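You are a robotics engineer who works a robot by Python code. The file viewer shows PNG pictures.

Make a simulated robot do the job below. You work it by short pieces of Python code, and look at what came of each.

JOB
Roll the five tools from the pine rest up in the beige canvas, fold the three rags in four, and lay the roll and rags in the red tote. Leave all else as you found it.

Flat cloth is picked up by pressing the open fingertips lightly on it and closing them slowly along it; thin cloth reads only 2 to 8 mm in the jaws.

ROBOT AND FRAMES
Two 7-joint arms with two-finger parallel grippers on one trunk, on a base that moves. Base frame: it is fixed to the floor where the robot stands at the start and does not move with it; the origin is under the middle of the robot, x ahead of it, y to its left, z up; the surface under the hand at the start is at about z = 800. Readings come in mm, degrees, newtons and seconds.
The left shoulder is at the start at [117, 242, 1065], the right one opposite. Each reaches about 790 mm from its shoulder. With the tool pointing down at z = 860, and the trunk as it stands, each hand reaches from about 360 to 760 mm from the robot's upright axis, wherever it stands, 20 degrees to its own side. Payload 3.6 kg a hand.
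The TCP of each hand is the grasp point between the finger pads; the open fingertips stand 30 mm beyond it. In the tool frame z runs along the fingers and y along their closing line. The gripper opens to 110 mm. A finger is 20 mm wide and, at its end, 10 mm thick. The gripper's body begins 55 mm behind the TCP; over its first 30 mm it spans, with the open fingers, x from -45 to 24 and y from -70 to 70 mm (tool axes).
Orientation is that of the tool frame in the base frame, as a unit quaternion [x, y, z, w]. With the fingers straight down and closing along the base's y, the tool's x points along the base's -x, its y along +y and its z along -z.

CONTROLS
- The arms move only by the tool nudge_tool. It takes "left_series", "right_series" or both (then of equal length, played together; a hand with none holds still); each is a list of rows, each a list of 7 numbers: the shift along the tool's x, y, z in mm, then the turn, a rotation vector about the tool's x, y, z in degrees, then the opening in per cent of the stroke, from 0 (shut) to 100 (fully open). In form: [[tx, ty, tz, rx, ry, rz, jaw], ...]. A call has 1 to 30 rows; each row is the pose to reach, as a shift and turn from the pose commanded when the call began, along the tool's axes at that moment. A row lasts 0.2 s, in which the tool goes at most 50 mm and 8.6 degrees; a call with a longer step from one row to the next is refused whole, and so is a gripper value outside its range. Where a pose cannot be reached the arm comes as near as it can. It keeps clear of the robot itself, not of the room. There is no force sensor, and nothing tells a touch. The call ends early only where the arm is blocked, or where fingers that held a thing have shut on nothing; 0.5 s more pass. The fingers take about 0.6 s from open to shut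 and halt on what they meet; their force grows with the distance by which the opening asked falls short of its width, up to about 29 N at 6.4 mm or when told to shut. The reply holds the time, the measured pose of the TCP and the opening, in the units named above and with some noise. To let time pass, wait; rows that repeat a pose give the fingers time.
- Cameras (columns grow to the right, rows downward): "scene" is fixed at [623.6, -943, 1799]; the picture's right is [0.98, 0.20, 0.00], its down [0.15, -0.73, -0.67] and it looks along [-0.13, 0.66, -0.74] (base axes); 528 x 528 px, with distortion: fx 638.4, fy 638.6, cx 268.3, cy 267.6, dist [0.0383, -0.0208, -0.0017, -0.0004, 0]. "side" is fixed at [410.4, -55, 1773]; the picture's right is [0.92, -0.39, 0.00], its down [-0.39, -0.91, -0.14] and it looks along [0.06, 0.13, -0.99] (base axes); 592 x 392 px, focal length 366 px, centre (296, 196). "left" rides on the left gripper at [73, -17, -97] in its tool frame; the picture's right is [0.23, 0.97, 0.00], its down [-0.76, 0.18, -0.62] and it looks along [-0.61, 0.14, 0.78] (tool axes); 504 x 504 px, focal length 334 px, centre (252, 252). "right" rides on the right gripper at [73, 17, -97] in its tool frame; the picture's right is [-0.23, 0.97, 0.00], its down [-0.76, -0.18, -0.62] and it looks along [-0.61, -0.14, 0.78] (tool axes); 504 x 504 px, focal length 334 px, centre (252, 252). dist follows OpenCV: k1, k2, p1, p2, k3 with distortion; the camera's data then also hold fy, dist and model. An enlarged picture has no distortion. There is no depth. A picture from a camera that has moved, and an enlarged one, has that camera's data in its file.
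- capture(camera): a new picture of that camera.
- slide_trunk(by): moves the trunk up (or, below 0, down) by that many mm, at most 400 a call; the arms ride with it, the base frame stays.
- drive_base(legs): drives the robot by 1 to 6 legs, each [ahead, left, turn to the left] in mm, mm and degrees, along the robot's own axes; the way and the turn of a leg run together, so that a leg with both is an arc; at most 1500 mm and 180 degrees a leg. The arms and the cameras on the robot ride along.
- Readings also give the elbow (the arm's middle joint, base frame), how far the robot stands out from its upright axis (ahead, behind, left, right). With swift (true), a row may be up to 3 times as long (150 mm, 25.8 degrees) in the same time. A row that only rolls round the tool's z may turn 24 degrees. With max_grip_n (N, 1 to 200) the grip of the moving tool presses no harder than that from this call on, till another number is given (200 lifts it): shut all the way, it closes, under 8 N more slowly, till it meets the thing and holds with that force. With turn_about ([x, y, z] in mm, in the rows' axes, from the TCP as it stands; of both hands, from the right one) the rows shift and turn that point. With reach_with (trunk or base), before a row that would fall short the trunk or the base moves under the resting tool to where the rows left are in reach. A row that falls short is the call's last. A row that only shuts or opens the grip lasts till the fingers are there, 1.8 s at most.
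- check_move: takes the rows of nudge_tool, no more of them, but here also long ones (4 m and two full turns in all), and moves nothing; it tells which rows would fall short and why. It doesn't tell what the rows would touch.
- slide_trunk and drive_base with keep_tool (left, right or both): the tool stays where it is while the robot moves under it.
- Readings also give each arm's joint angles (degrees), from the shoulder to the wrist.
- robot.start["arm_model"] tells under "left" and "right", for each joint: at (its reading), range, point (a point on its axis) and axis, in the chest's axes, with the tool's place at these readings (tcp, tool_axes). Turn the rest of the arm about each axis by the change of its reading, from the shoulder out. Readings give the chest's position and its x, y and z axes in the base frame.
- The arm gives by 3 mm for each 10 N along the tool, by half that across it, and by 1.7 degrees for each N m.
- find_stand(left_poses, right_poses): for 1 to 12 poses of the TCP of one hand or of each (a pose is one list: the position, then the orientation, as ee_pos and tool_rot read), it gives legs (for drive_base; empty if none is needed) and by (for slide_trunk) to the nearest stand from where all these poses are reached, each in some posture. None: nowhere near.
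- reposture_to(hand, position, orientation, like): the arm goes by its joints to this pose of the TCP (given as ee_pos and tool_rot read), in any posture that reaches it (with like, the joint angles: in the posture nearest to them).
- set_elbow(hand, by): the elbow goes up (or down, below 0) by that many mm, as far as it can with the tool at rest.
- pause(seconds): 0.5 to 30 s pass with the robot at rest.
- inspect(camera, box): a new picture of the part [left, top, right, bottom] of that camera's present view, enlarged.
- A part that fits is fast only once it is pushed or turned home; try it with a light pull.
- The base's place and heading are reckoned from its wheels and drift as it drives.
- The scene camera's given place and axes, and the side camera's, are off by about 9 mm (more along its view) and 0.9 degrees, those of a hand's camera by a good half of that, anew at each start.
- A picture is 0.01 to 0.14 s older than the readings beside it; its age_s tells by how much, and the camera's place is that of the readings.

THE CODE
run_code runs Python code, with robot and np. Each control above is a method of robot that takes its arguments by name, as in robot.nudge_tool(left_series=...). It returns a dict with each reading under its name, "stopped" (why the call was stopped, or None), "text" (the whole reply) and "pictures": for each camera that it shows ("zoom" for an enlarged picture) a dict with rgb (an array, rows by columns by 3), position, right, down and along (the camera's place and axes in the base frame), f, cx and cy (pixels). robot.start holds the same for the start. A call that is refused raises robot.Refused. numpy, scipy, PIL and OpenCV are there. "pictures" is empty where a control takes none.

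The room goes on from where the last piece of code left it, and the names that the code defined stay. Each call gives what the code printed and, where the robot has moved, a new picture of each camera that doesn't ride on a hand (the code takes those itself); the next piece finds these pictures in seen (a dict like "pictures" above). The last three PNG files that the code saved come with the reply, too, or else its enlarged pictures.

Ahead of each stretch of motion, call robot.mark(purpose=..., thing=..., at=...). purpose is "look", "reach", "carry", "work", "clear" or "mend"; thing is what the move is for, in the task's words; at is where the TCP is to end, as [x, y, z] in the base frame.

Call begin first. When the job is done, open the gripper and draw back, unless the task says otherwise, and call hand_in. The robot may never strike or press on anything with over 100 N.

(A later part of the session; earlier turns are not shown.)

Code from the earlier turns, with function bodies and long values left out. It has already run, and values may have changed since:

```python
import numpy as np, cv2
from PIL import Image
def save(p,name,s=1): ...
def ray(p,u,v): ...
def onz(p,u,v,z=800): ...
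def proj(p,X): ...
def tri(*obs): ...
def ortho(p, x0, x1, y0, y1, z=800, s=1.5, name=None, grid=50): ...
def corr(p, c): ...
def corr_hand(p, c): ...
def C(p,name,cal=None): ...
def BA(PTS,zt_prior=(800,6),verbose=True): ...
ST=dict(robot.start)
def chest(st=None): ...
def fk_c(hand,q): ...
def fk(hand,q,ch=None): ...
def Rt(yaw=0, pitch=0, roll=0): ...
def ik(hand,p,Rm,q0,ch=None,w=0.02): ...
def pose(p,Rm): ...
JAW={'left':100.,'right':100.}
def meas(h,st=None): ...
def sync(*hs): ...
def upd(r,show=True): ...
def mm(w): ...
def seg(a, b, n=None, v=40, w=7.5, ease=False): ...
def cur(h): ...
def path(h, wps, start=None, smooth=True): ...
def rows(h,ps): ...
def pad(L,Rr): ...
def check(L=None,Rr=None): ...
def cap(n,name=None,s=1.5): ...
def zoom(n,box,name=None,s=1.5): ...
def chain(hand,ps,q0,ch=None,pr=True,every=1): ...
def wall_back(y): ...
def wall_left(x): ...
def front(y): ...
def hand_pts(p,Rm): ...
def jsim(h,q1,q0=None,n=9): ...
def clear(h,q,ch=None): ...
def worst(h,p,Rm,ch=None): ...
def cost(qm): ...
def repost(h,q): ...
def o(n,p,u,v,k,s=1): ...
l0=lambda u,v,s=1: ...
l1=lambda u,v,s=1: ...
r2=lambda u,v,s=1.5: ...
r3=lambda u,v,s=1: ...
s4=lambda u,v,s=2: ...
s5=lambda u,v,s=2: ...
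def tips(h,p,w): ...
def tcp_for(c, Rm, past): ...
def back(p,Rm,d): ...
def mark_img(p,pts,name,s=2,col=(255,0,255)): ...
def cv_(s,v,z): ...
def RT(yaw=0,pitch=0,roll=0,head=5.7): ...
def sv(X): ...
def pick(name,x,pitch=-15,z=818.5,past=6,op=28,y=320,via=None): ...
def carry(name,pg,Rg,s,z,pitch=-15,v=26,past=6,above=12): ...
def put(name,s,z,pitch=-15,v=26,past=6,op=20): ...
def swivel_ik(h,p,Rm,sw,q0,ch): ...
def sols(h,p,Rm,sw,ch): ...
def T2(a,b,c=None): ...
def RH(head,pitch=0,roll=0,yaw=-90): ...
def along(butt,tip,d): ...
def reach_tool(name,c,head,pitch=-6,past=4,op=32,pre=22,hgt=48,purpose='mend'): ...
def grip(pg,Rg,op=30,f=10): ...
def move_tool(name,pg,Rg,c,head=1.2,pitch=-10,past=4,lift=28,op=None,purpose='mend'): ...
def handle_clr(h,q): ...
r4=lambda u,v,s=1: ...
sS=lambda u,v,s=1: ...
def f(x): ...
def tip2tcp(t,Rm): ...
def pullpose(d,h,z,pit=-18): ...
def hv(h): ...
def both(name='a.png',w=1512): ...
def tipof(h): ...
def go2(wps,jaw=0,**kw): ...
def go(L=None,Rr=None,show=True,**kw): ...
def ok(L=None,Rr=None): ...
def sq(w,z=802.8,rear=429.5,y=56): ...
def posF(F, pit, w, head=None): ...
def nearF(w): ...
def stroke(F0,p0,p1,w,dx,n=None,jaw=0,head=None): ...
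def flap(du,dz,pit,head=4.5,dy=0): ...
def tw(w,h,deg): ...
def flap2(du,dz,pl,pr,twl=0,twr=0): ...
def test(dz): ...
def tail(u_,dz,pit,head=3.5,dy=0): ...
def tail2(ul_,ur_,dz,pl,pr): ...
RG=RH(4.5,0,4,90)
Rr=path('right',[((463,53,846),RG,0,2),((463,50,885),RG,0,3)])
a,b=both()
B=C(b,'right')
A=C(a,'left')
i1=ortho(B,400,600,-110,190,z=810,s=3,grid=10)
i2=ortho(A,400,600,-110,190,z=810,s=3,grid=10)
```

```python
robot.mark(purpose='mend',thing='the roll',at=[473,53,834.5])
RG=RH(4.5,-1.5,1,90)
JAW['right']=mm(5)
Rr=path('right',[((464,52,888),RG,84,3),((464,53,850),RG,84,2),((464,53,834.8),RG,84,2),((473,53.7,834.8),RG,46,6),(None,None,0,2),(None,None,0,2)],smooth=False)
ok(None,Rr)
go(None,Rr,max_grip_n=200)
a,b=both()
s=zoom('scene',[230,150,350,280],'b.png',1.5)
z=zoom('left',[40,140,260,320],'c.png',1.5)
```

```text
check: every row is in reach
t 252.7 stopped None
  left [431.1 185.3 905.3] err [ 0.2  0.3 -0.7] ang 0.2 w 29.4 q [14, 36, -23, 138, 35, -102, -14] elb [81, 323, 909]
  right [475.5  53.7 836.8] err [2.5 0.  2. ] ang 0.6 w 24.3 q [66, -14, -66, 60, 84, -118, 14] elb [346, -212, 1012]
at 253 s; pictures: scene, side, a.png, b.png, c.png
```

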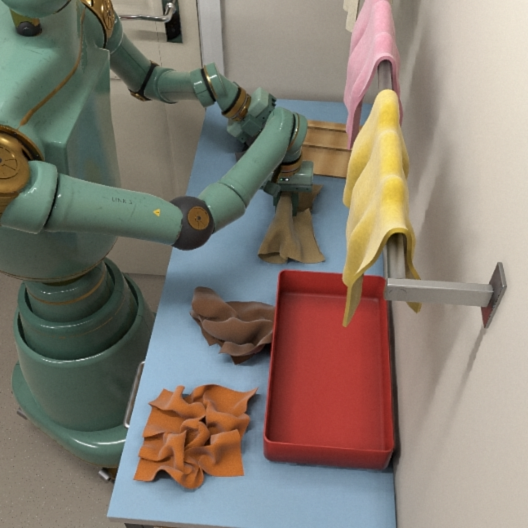

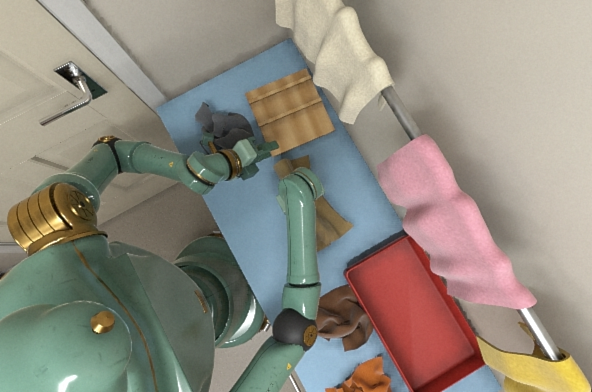

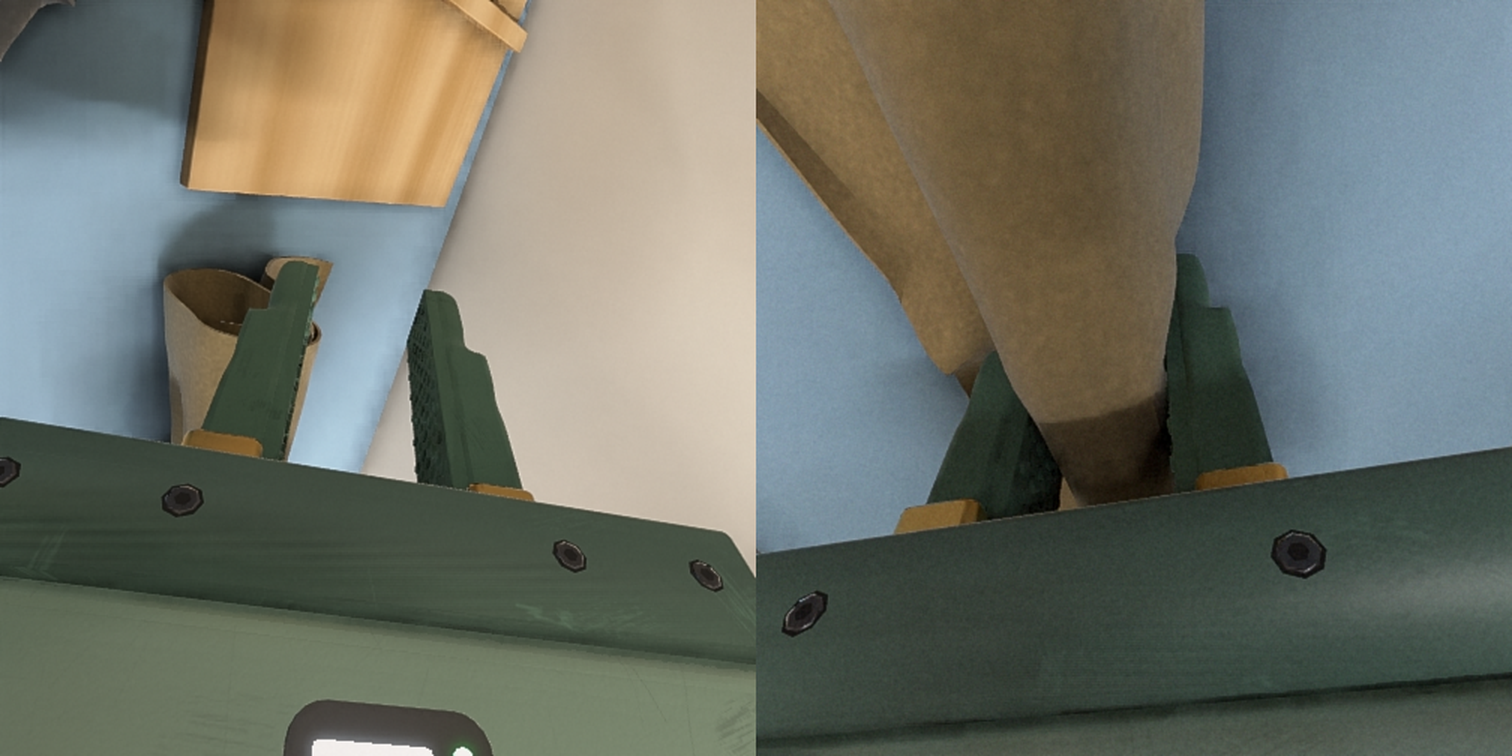

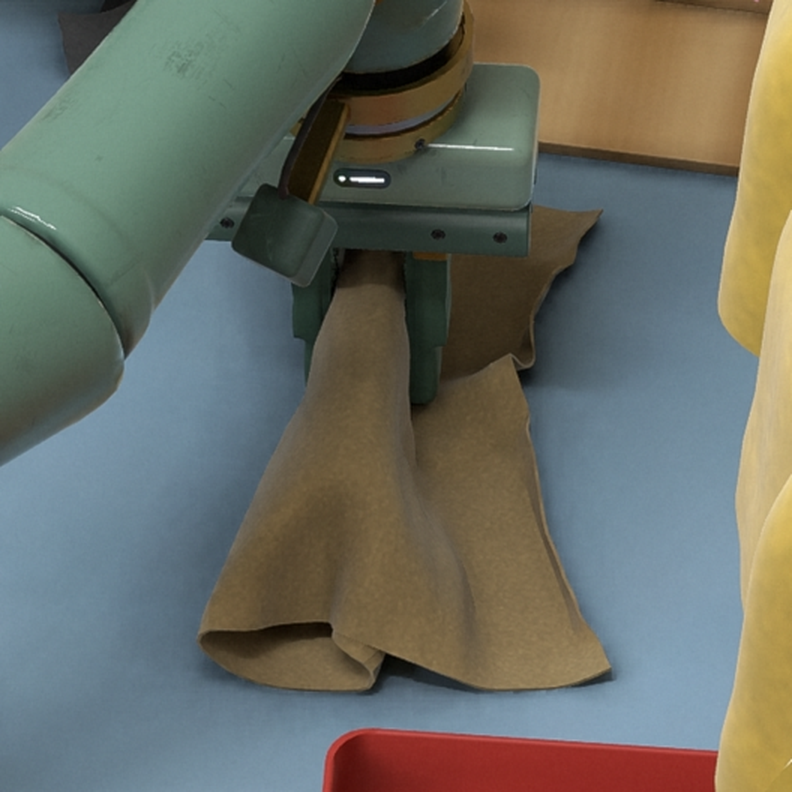

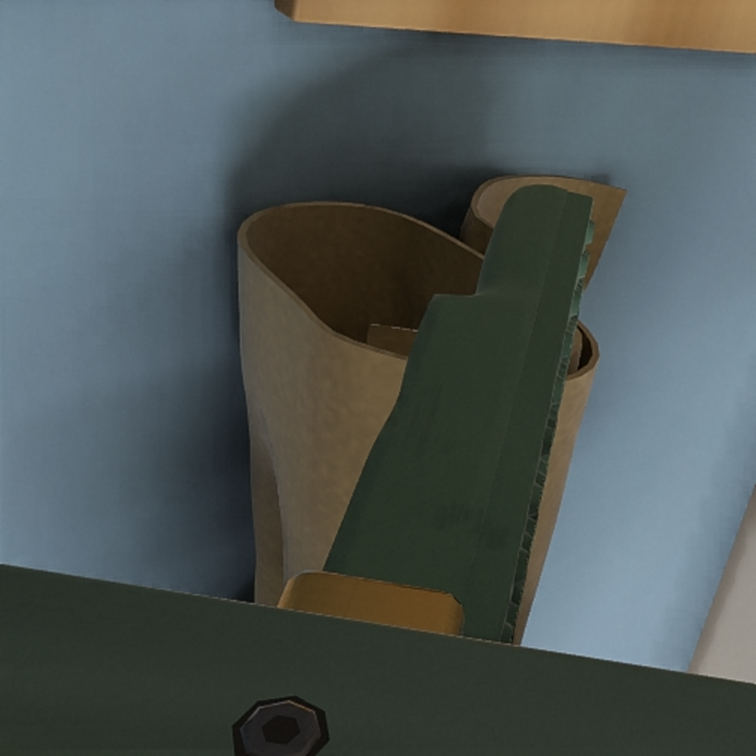

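```python
robot.mark(purpose='carry',thing='the roll',at=[665,-294,840])
Rr=path('right',[((474,53.7,846),RG,0,3),((474,52,866),RG,0,3)])
go(None,Rr,max_grip_n=200)
a,b=both()
s=zoom('scene',[230,150,350,280],'b.png',1.5)
```

```text
t 254.7 stopped None
  left [430.7 185.2 905.6] err [-0.2  0.2 -0.4] ang 0.2 w 29.4 q [14, 36, -23, 138, 35, -102, -14] elb [81, 323, 909]
  right [474.6  52.4 866.3] err [0.6 0.4 0.3] ang 0.3 w 22.1 q [68, -13, -65, 63, 89, -124, 19] elb [353, -214, 1021]
at 255 s; pictures: scene, side, a.png, b.png
```

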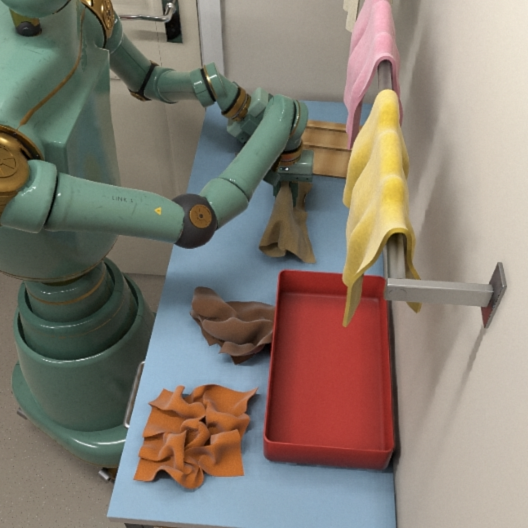

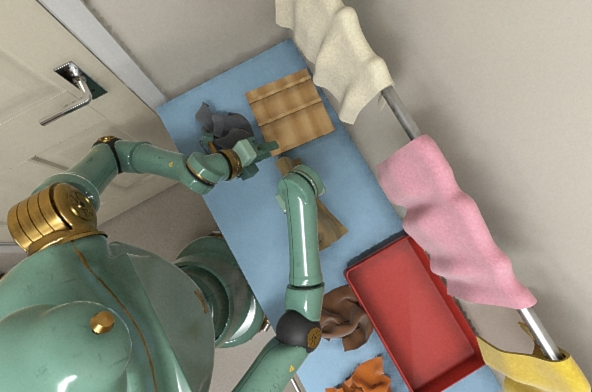

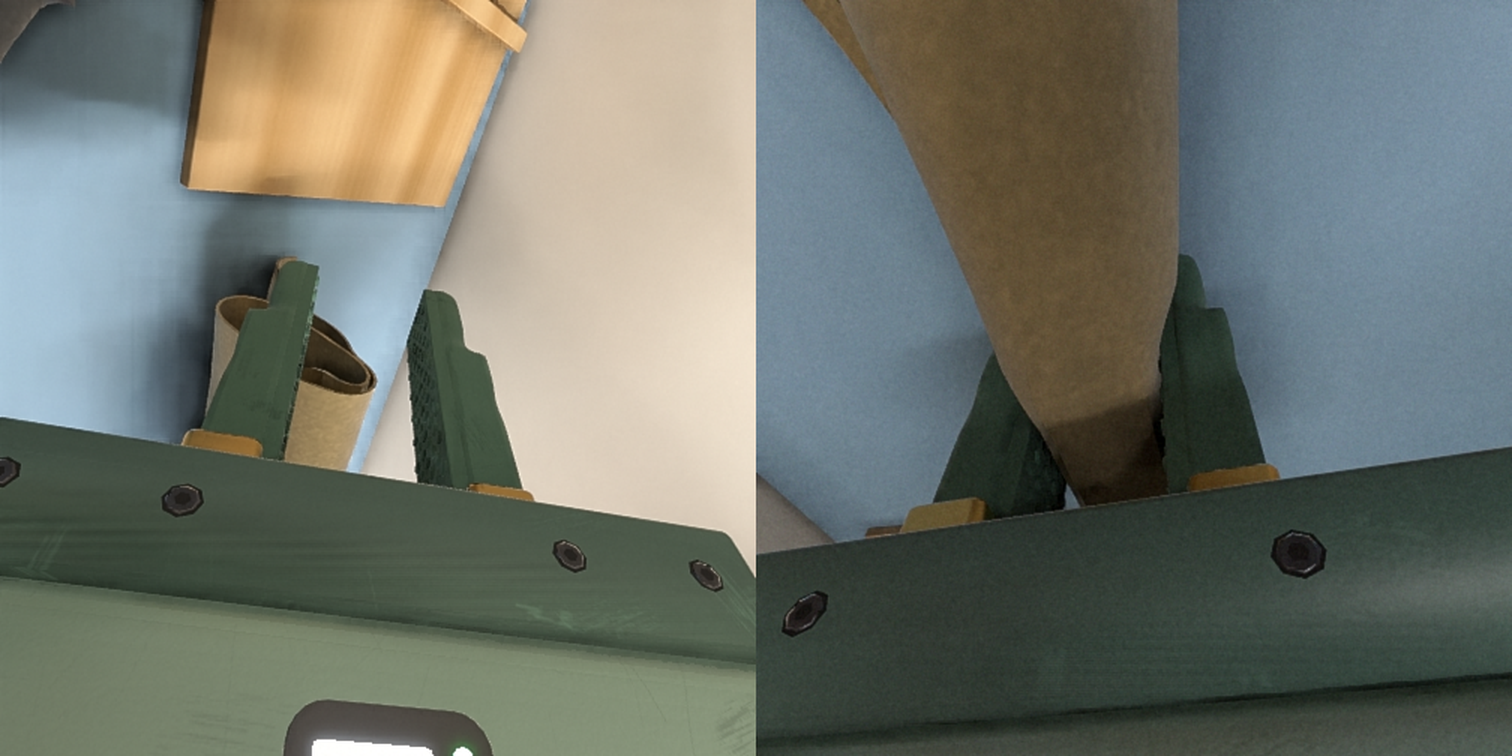

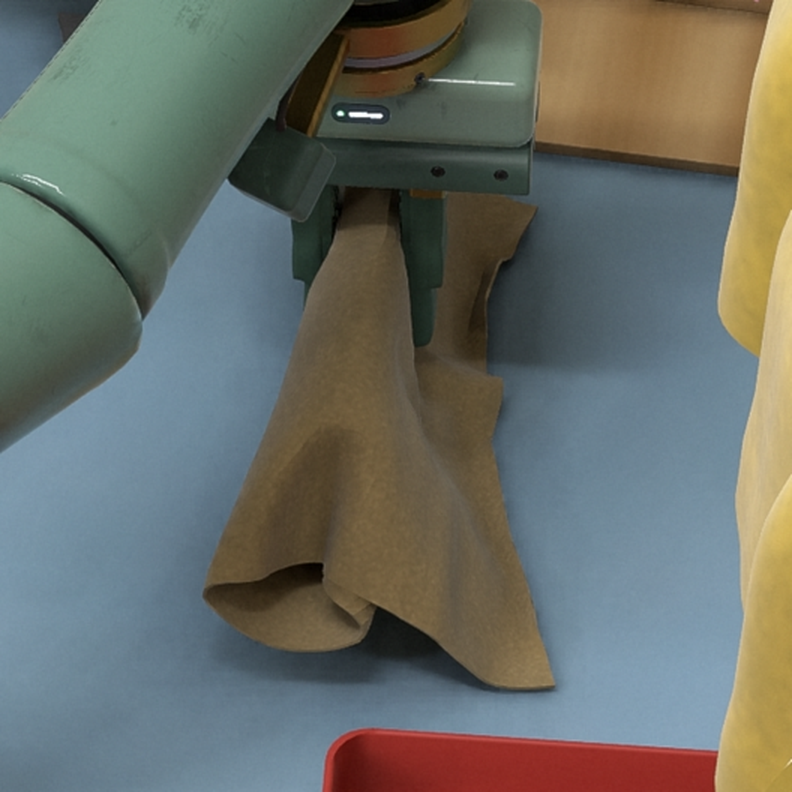

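```python
RG2=RH(6,0,-1.5,90)
Rr=path('right',[((472,40,915),RG2,0,4),((462,-20,955),RG2,0,4),((452,-150,965),RG2,0,6),((466,-270,962),RG2,0,6),((476,-305,958),RG2,0,3)])
ok(None,Rr); q=chain('right',Rr,ST['right_joint angles'],every=5)
go(None,Rr,max_grip_n=200)
b=cap('right','a.png')
s=zoom('scene',[190,220,350,400],'b.png',1.5)
s=zoom('side',[290,230,450,390],'c.png',1.5)
```

```text
check: every row is in reach
[474, 49, 878] e0.0 [69, -13, -64, 64, 93, -127, 21] elb [357, -216, 1027] wr [470, 48, 1068]
[467, 10, 935] e0.0 [77, -5, -67, 77, 113, -138, 35] elb [385, -254, 1056] wr [466, 15, 1125]
[457, -85, 960] e0.0 [80, 14, -70, 98, 126, -140, 42] elb [402, -353, 1072] wr [456, -80, 1150]
[457, -190, 964] e0.0 [78, 32, -66, 112, 131, -141, 38] elb [379, -452, 1073] wr [456, -185, 1154]
[469, -282, 961] e0.0 [71, 46, -57, 115, 131, -141, 26] elb [337, -521, 1067] wr [469, -277, 1151]
[476, -305, 958] e0.0 [69, 49, -54, 114, 130, -141, 22] elb [326, -533, 1064] wr [475, -300, 1148]
t 259.9 stopped None
  left [430.6 184.9 905.7] err [-0.3 -0.1 -0.3] ang 0.2 w 29.4 q [14, 36, -23, 138, 35, -102, -14] elb [81, 323, 908]
  right [ 476.  -305.8  958.2] err [ 0.  -0.8  0.2] ang 0.1 w 22.1 q [71, 50, -57, 115, 129, -138, 20] elb [326, -537, 1072]
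at 260 s; pictures: scene, side, a.png, b.png, c.png
```

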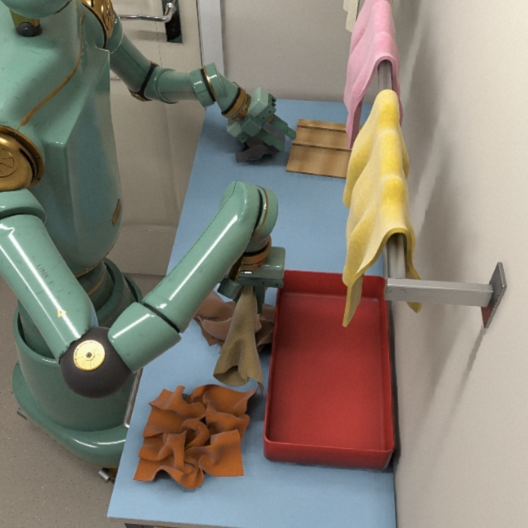

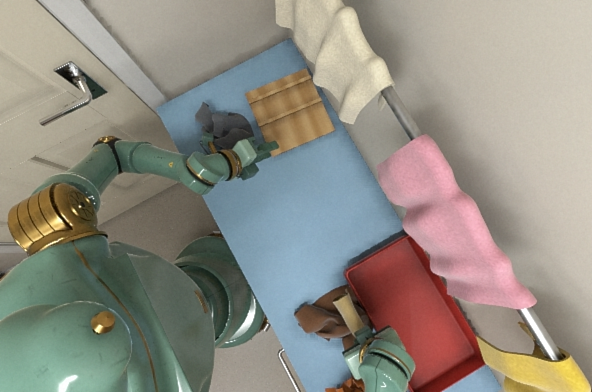

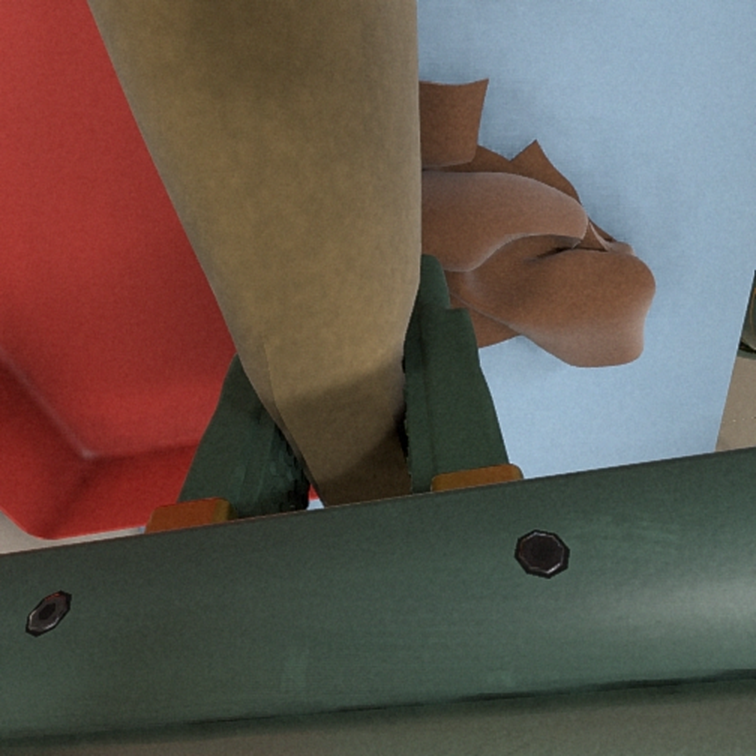

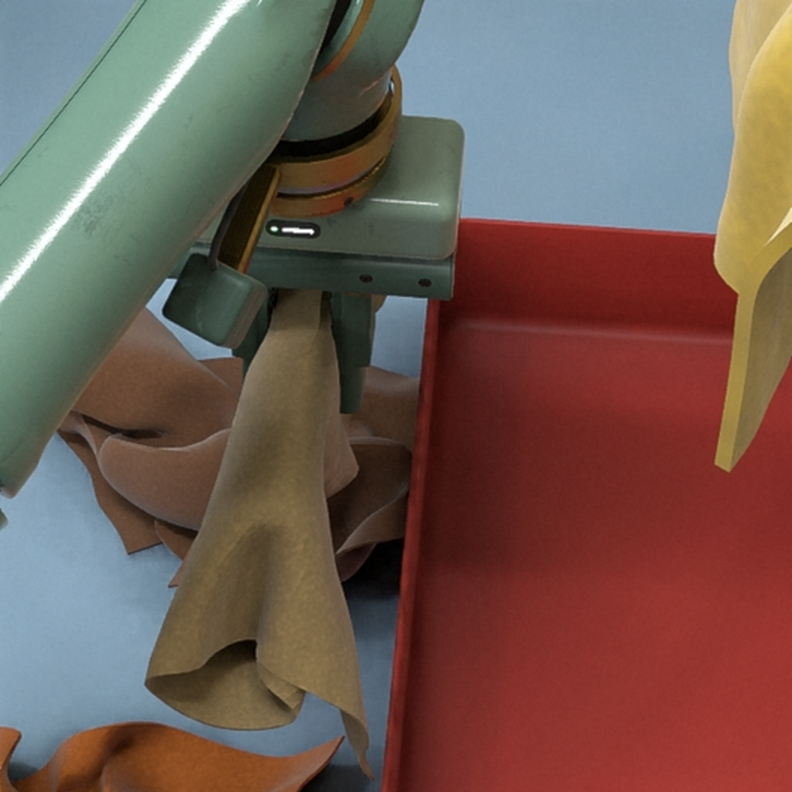

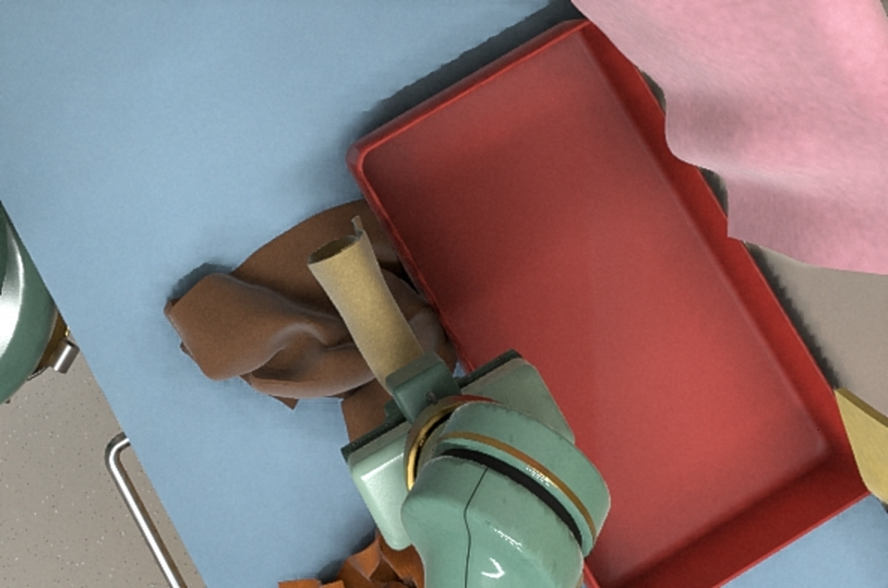

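```python
s=zoom('scene',[190,220,350,400]);S=C(s,'scene')
def ony(p,u,v,y):
    o,d=ray(p,u,v); return o+d*(y-o[1])/d[1]
for nm,(u_,v_) in dict(corner=(372,778),bottom=(255,728),top=(250,642),front=(146,683),rear=(305,690)).items():
    print(nm,[ony(S,u_/1.5,v_/1.5,y).round() for y in(-445,-455)])
s=zoom('side',[290,230,450,390]);S2=C(s,'side')
for nm,(u_,v_) in dict(lcorner=(357,217),ltop=(335,255),lfront=(308,262)).items():
    print(nm,[onz(S2,u_/1.5,v_/1.5,z).round() for z in(880,930,980)])
print(tipof('right'))
```

```text
corner [array([ 519., -445.,  881.]), array([ 521., -455.,  899.])]
bottom [array([ 476., -445.,  903.]), array([ 479., -455.,  921.])]
top [array([ 476., -445.,  961.]), array([ 479., -455.,  978.])]
front [array([ 437., -445.,  921.]), array([ 440., -455.,  939.])]
rear [array([ 495., -445.,  935.]), array([ 497., -455.,  953.])]
lcorner [array([ 482., -202.,  880.]), array([ 478., -194.,  930.]), array([ 474., -186.,  980.])]
ltop [array([ 459., -218.,  880.]), array([ 456., -209.,  930.]), array([ 453., -201.,  980.])]
lfront [array([ 441., -215.,  880.]), array([ 439., -207.,  930.]), array([ 437., -198.,  980.])]
[ 476.1 -305.8  928. ]
at 260 s; pictures: 512_zoom.png, 513_zoom.png
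```

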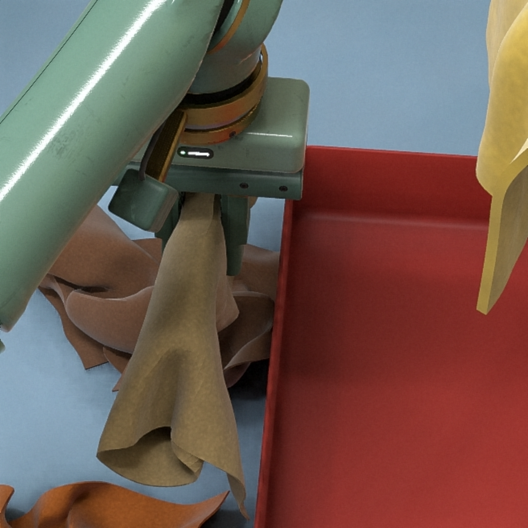

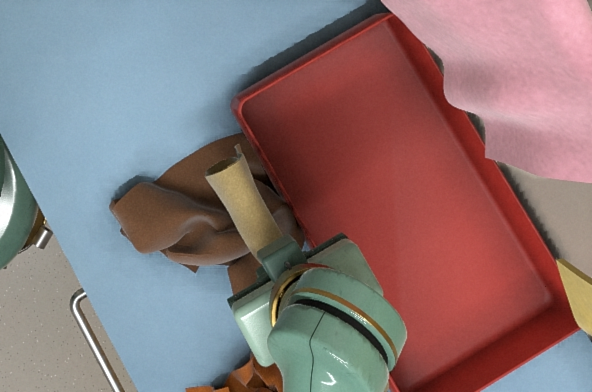

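```python
def TP(x,y,z,pit,rl=-1.5):
    Rm=RH(6,pit,rl,90); return tip2tcp([x,y,z],Rm),Rm
Rr=path('right',[(*TP(505,-308,900,3),0,3),(*TP(545,-307,890,8),0,3),(*TP(566,-306,870,11),0,2),(*TP(578,-305,846,11),0,2),(*TP(604,-303,828,7),0,3)])
ok(None,Rr); q=chain('right',Rr,ST['right_joint angles'],every=3)
go(None,Rr,max_grip_n=200)
b=cap('right','a.png')
s=zoom('scene',[240,270,400,450],'b.png',1.5)
s=zoom('side',[330,230,490,390],'c.png',1.5)
```

```text
check: every row is in reach
[486, -306, 949] e0.0 [70, 48, -56, 111, 128, -139, 18] elb [329, -530, 1065] wr [489, -300, 1139]
[521, -307, 927] e0.0 [69, 42, -56, 98, 126, -140, 11] elb [342, -506, 1053] wr [535, -300, 1116]
[560, -305, 910] e0.0 [71, 35, -56, 81, 125, -143, 4] elb [363, -469, 1049] wr [591, -297, 1097]
[584, -304, 877] e0.0 [69, 28, -52, 69, 115, -141, -6] elb [370, -438, 1034] wr [620, -295, 1063]
[608, -302, 858] e0.0 [67, 25, -48, 63, 102, -132, -16] elb [371, -421, 1025] wr [630, -294, 1046]
t 264.0 stopped None
  left [430.7 185.  905.7] err [-0.2  0.  -0.3] ang 0.2 w 29.4 q [14, 36, -23, 138, 35, -102, -14] elb [81, 323, 909]
  right [ 607.2 -302.1  858.2] err [-0.4 -0.3  0.4] ang 0.3 w 22.1 q [68, 26, -50, 63, 103, -131, -17] elb [371, -425, 1029]
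at 264 s; pictures: scene, side, a.png, b.png, c.png
```

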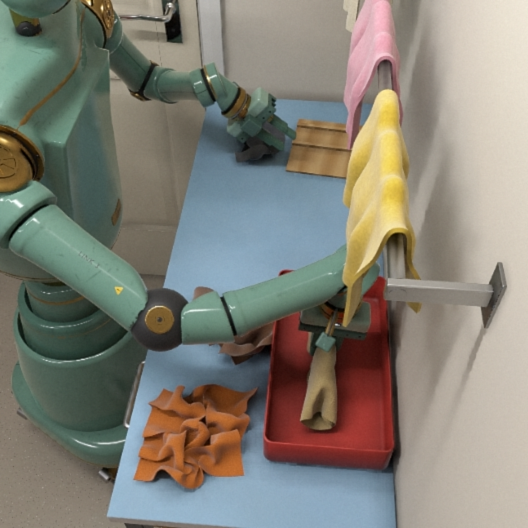

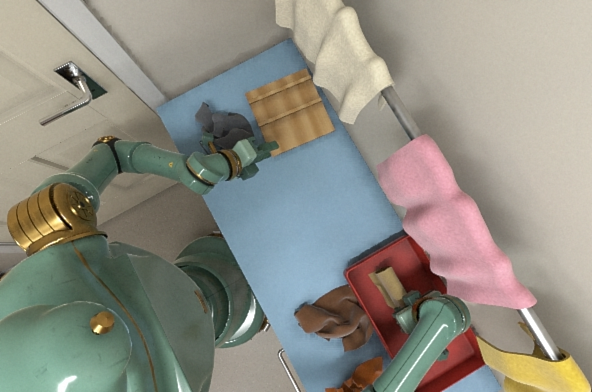

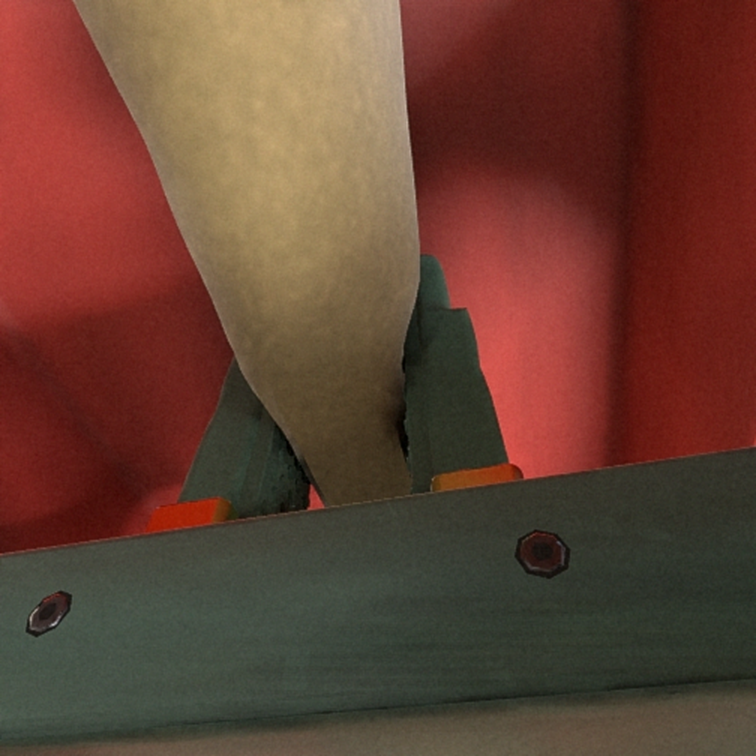

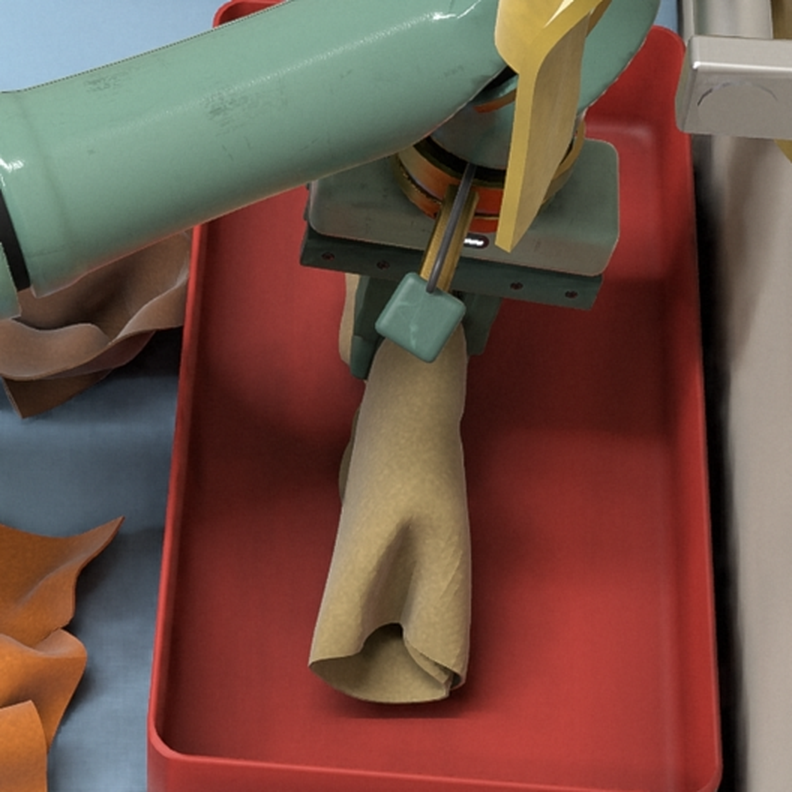

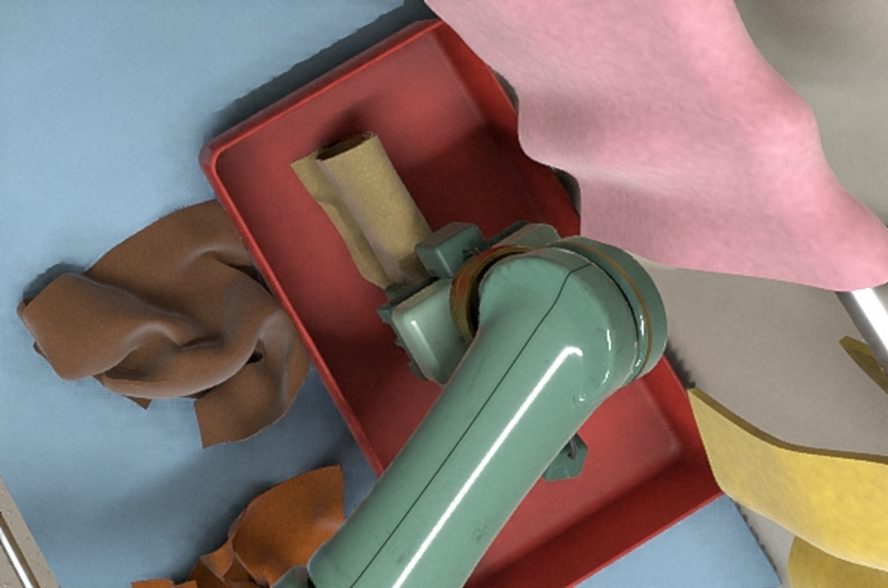

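```python
Rr=path('right',[(*TP(635,-300,821,-4,0),0,3),(*TP(662,-297,820,-18,0),0,3),(*TP(678,-295,823,-30,0),0,3)])
ok(None,Rr); q=chain('right',Rr,ST['right_joint angles'],every=3)
go(None,Rr,max_grip_n=200)
b=cap('right','a.png')
s=zoom('scene',[240,270,400,450],'b.png',1.5)
s=zoom('side',[330,230,490,390],'c.png',1.5)
```

```text
check: every row is in reach
[616, -301, 855] e0.0 [67, 26, -49, 64, 98, -126, -20] elb [369, -426, 1025] wr [627, -297, 1045]
[640, -299, 850] e0.0 [63, 28, -47, 70, 84, -111, -28] elb [357, -439, 1012] wr [611, -302, 1038]
[656, -298, 849] e0.0 [58, 31, -46, 78, 70, -96, -31] elb [340, -456, 997] wr [585, -305, 1025]
[663, -297, 849] e0.0 [55, 33, -46, 82, 61, -87, -31] elb [328, -465, 989] wr [569, -306, 1014]
t 266.3 stopped None
  left [430.7 185.1 905.7] err [-0.2  0.1 -0.3] ang 0.2 w 29.4 q [14, 36, -23, 138, 35, -102, -14] elb [81, 323, 909]
  right [ 662.8 -296.5  849.6] err [-0.3  0.1  0.6] ang 0.1 w 22.1 q [55, 32, -45, 83, 61, -87, -32] elb [327, -465, 987]
at 267 s; pictures: scene, side, a.png, b.png, c.png
```

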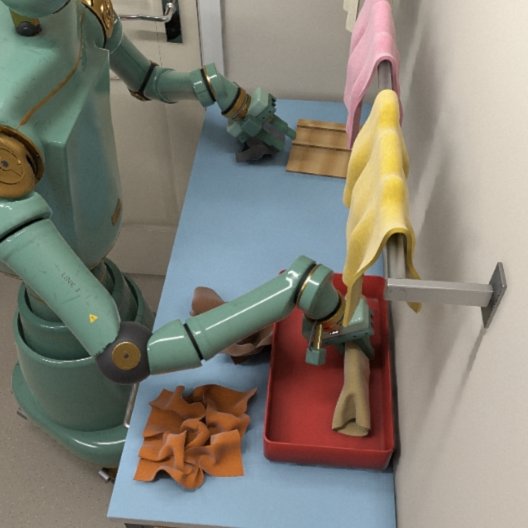

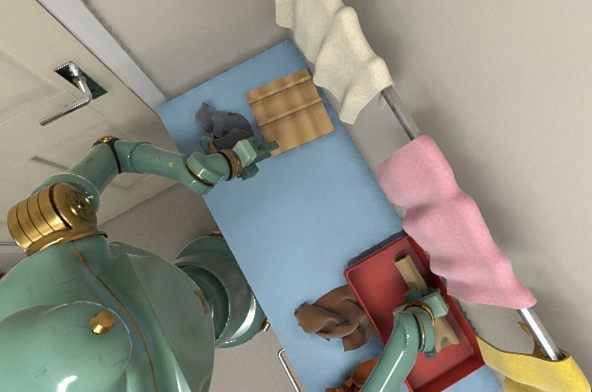

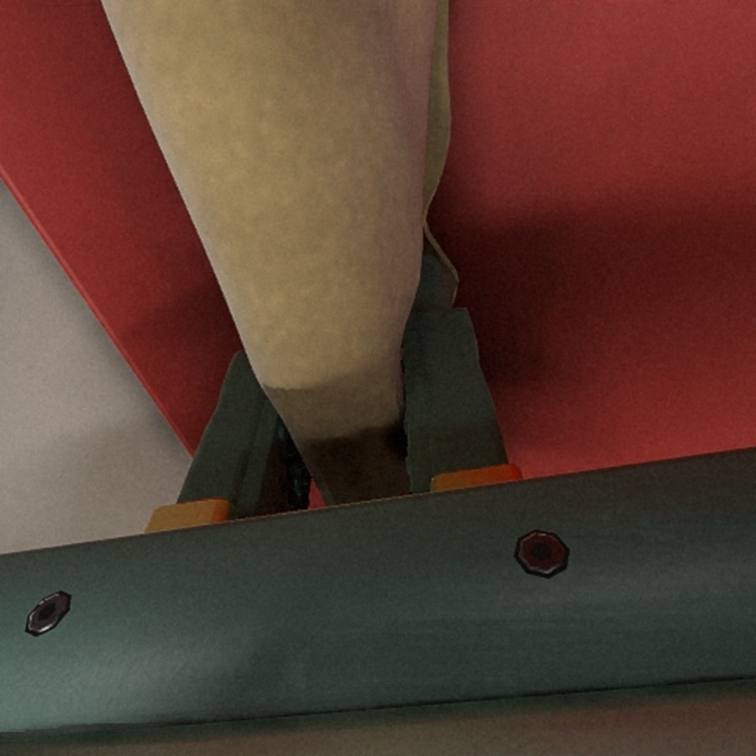

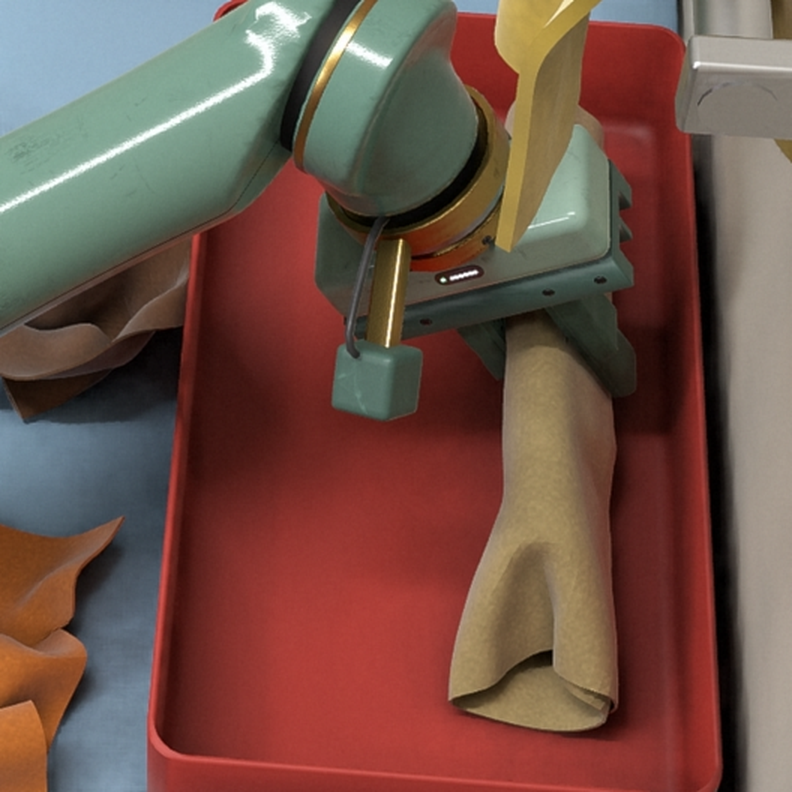

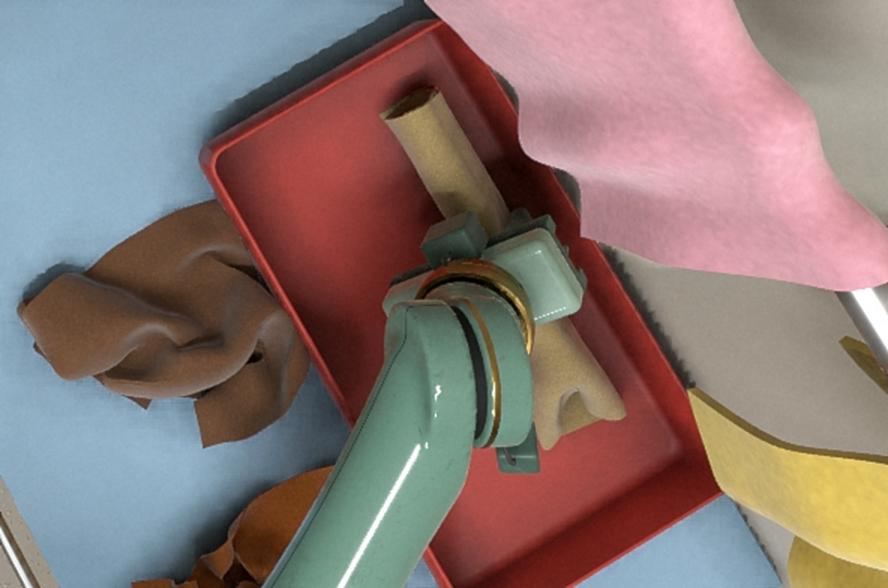

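```python
robot.mark(purpose='clear',thing='the roll',at=[585,-303,945])
p0,R0=TP(677,-295,822,-30,0)
zt=R0.apply([0,0,1])
JAW['right']=mm(22)
Rr=path('right',[(p0,R0,27,2),(p0-[2,0,-1],R0,42,4),(p0-25*zt-[8,0,0],R0,48,4),(p0-70*zt-[14,0,0],R0,52,4),((575,-303,950),RH(6,-22,0,90),45,2)])
go(None,Rr,max_grip_n=200)
b=cap('right','a.png')
s=zoom('scene',[240,270,400,450],'b.png',1.5)
s=zoom('side',[330,230,490,390],'c.png',1.5)
```

```text
t 271.7 stopped None
  left [430.6 185.1 905.6] err [-0.3  0.1 -0.4] ang 0.2 w 29.4 q [14, 36, -23, 138, 35, -102, -14] elb [81, 323, 908]
  right [ 574.  -303.1  950.8] err [-1.  -0.1  0.8] ang 0.1 w 44.8 q [60, 43, -44, 108, 91, -120, -5] elb [322, -514, 1026]
at 272 s; pictures: scene, side, a.png, b.png, c.png
```

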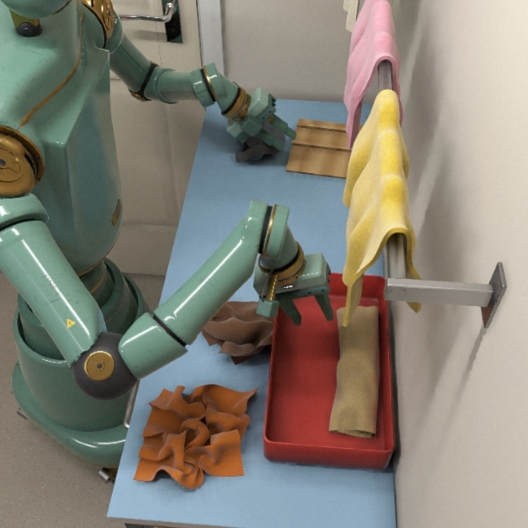

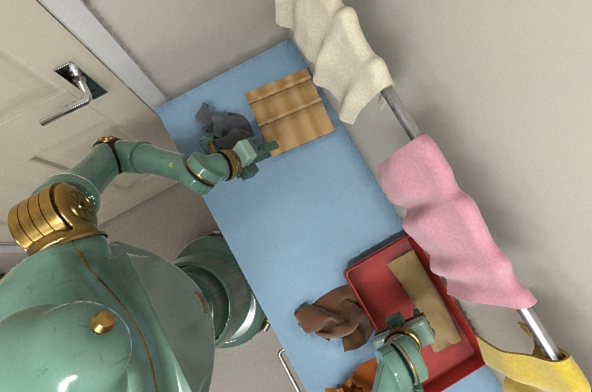

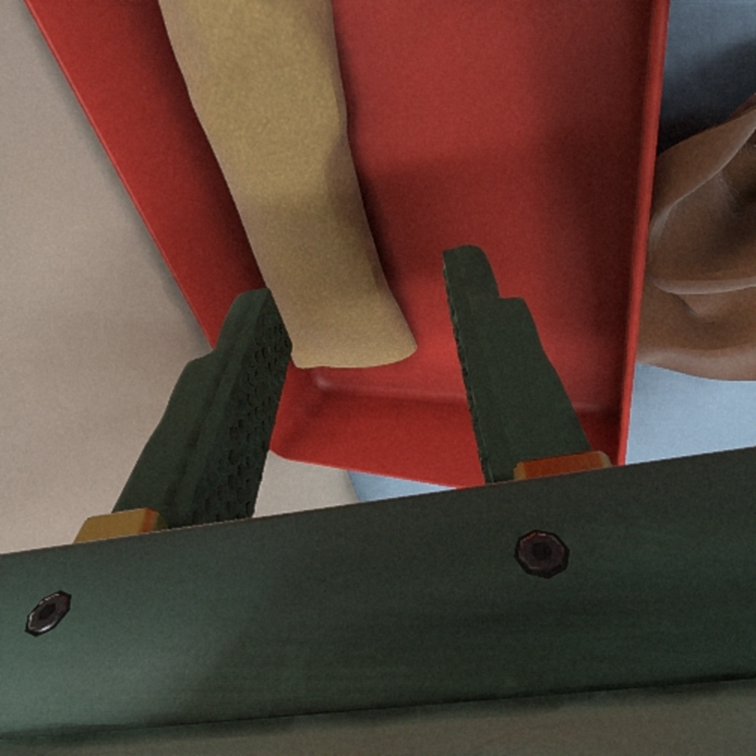

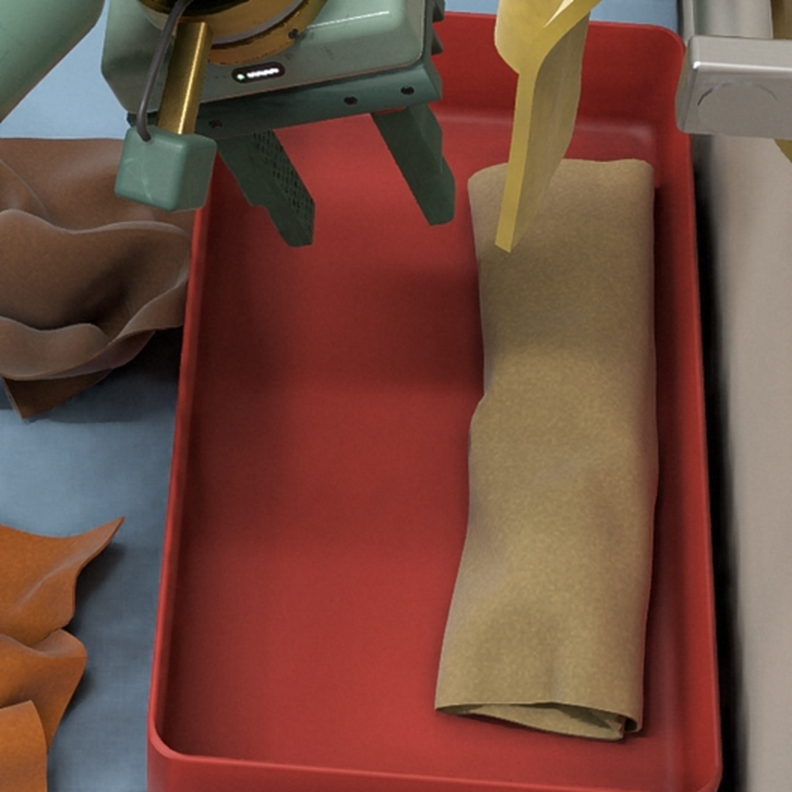

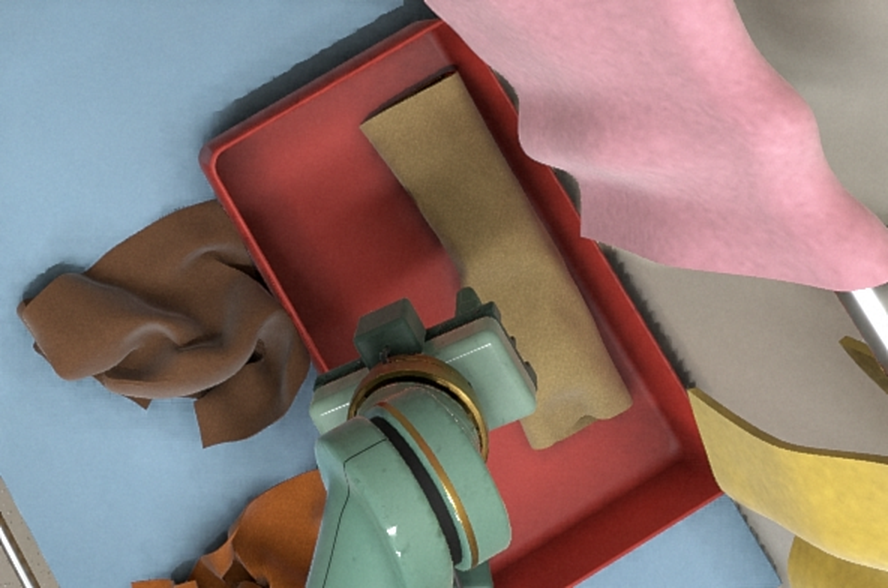

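```python
s=zoom('scene',[320,400,390,450],'a.png',1.5)
s=zoom('scene',[130,375,265,500],'b.png',1.9)
s=zoom('side',[285,275,385,375],'c.png',1.7)
```

```text
at 272 s; pictures: a.png, b.png, c.png
```

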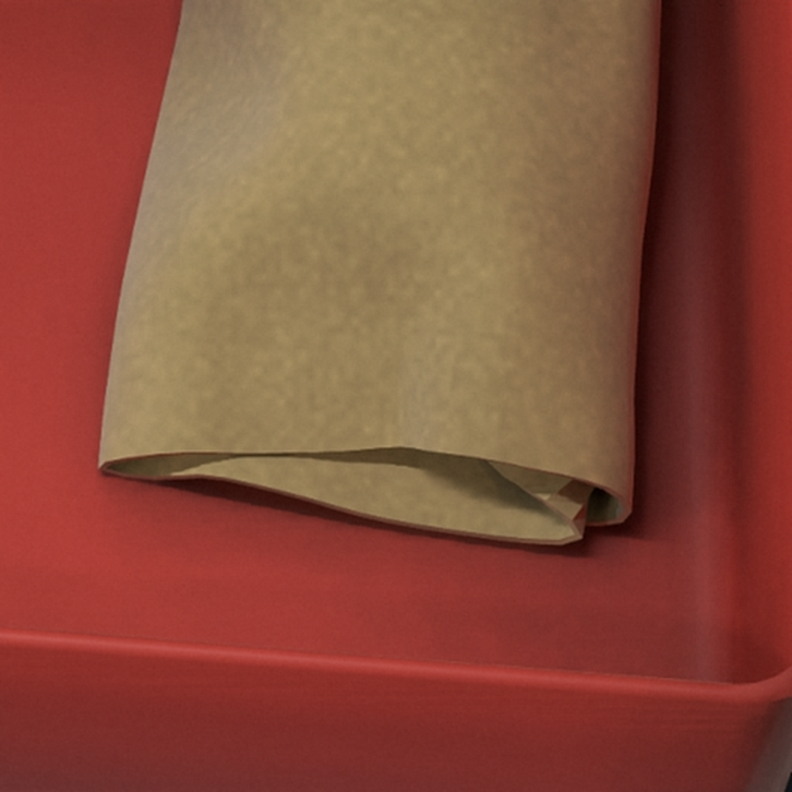

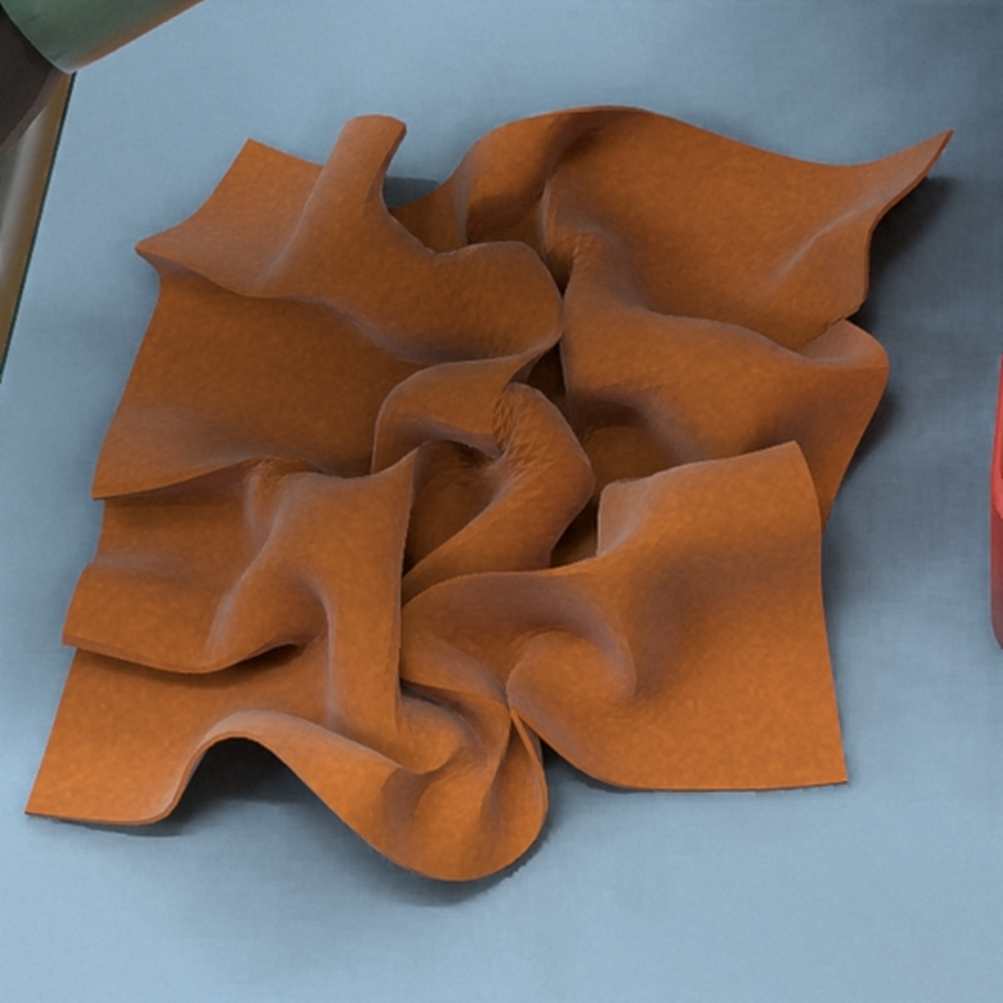

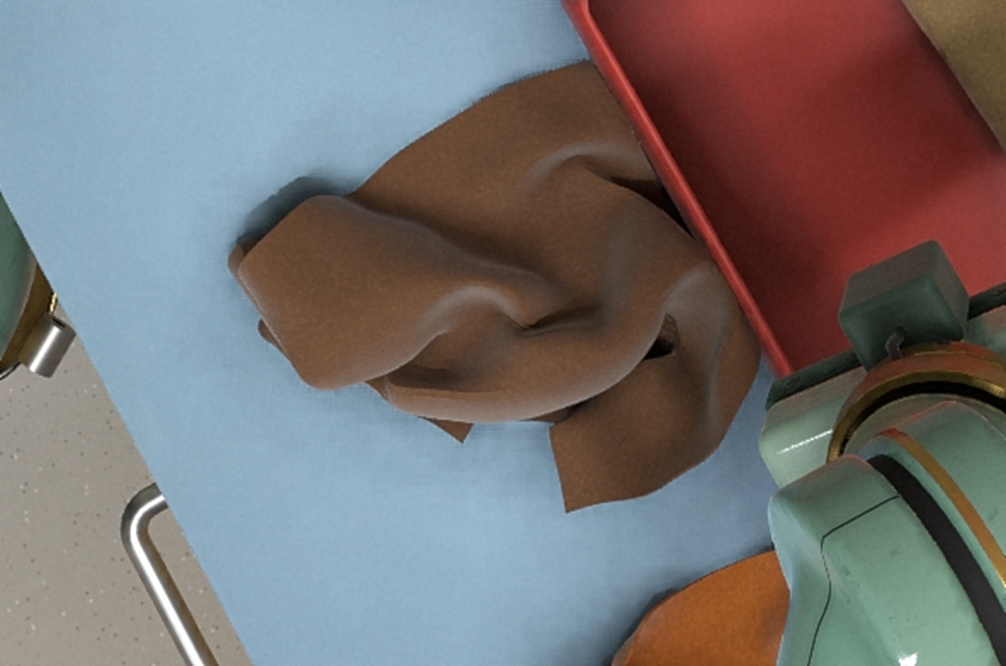

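```python
s=zoom('side',[280,270,400,392]);S2=C(s,'side')
i1=ortho(S2,280,520,-400,-140,z=802,s=3.6,grid=20,name='a.png')
s=zoom('scene',[180,280,290,390]);S=C(s,'scene')
save(s,'b.png',1.8)
i1=ortho(S,280,520,-400,-140,z=802,s=3.6,grid=20,name='c.png')
```

```text
at 272 s; pictures: a.png, b.png, c.png
```

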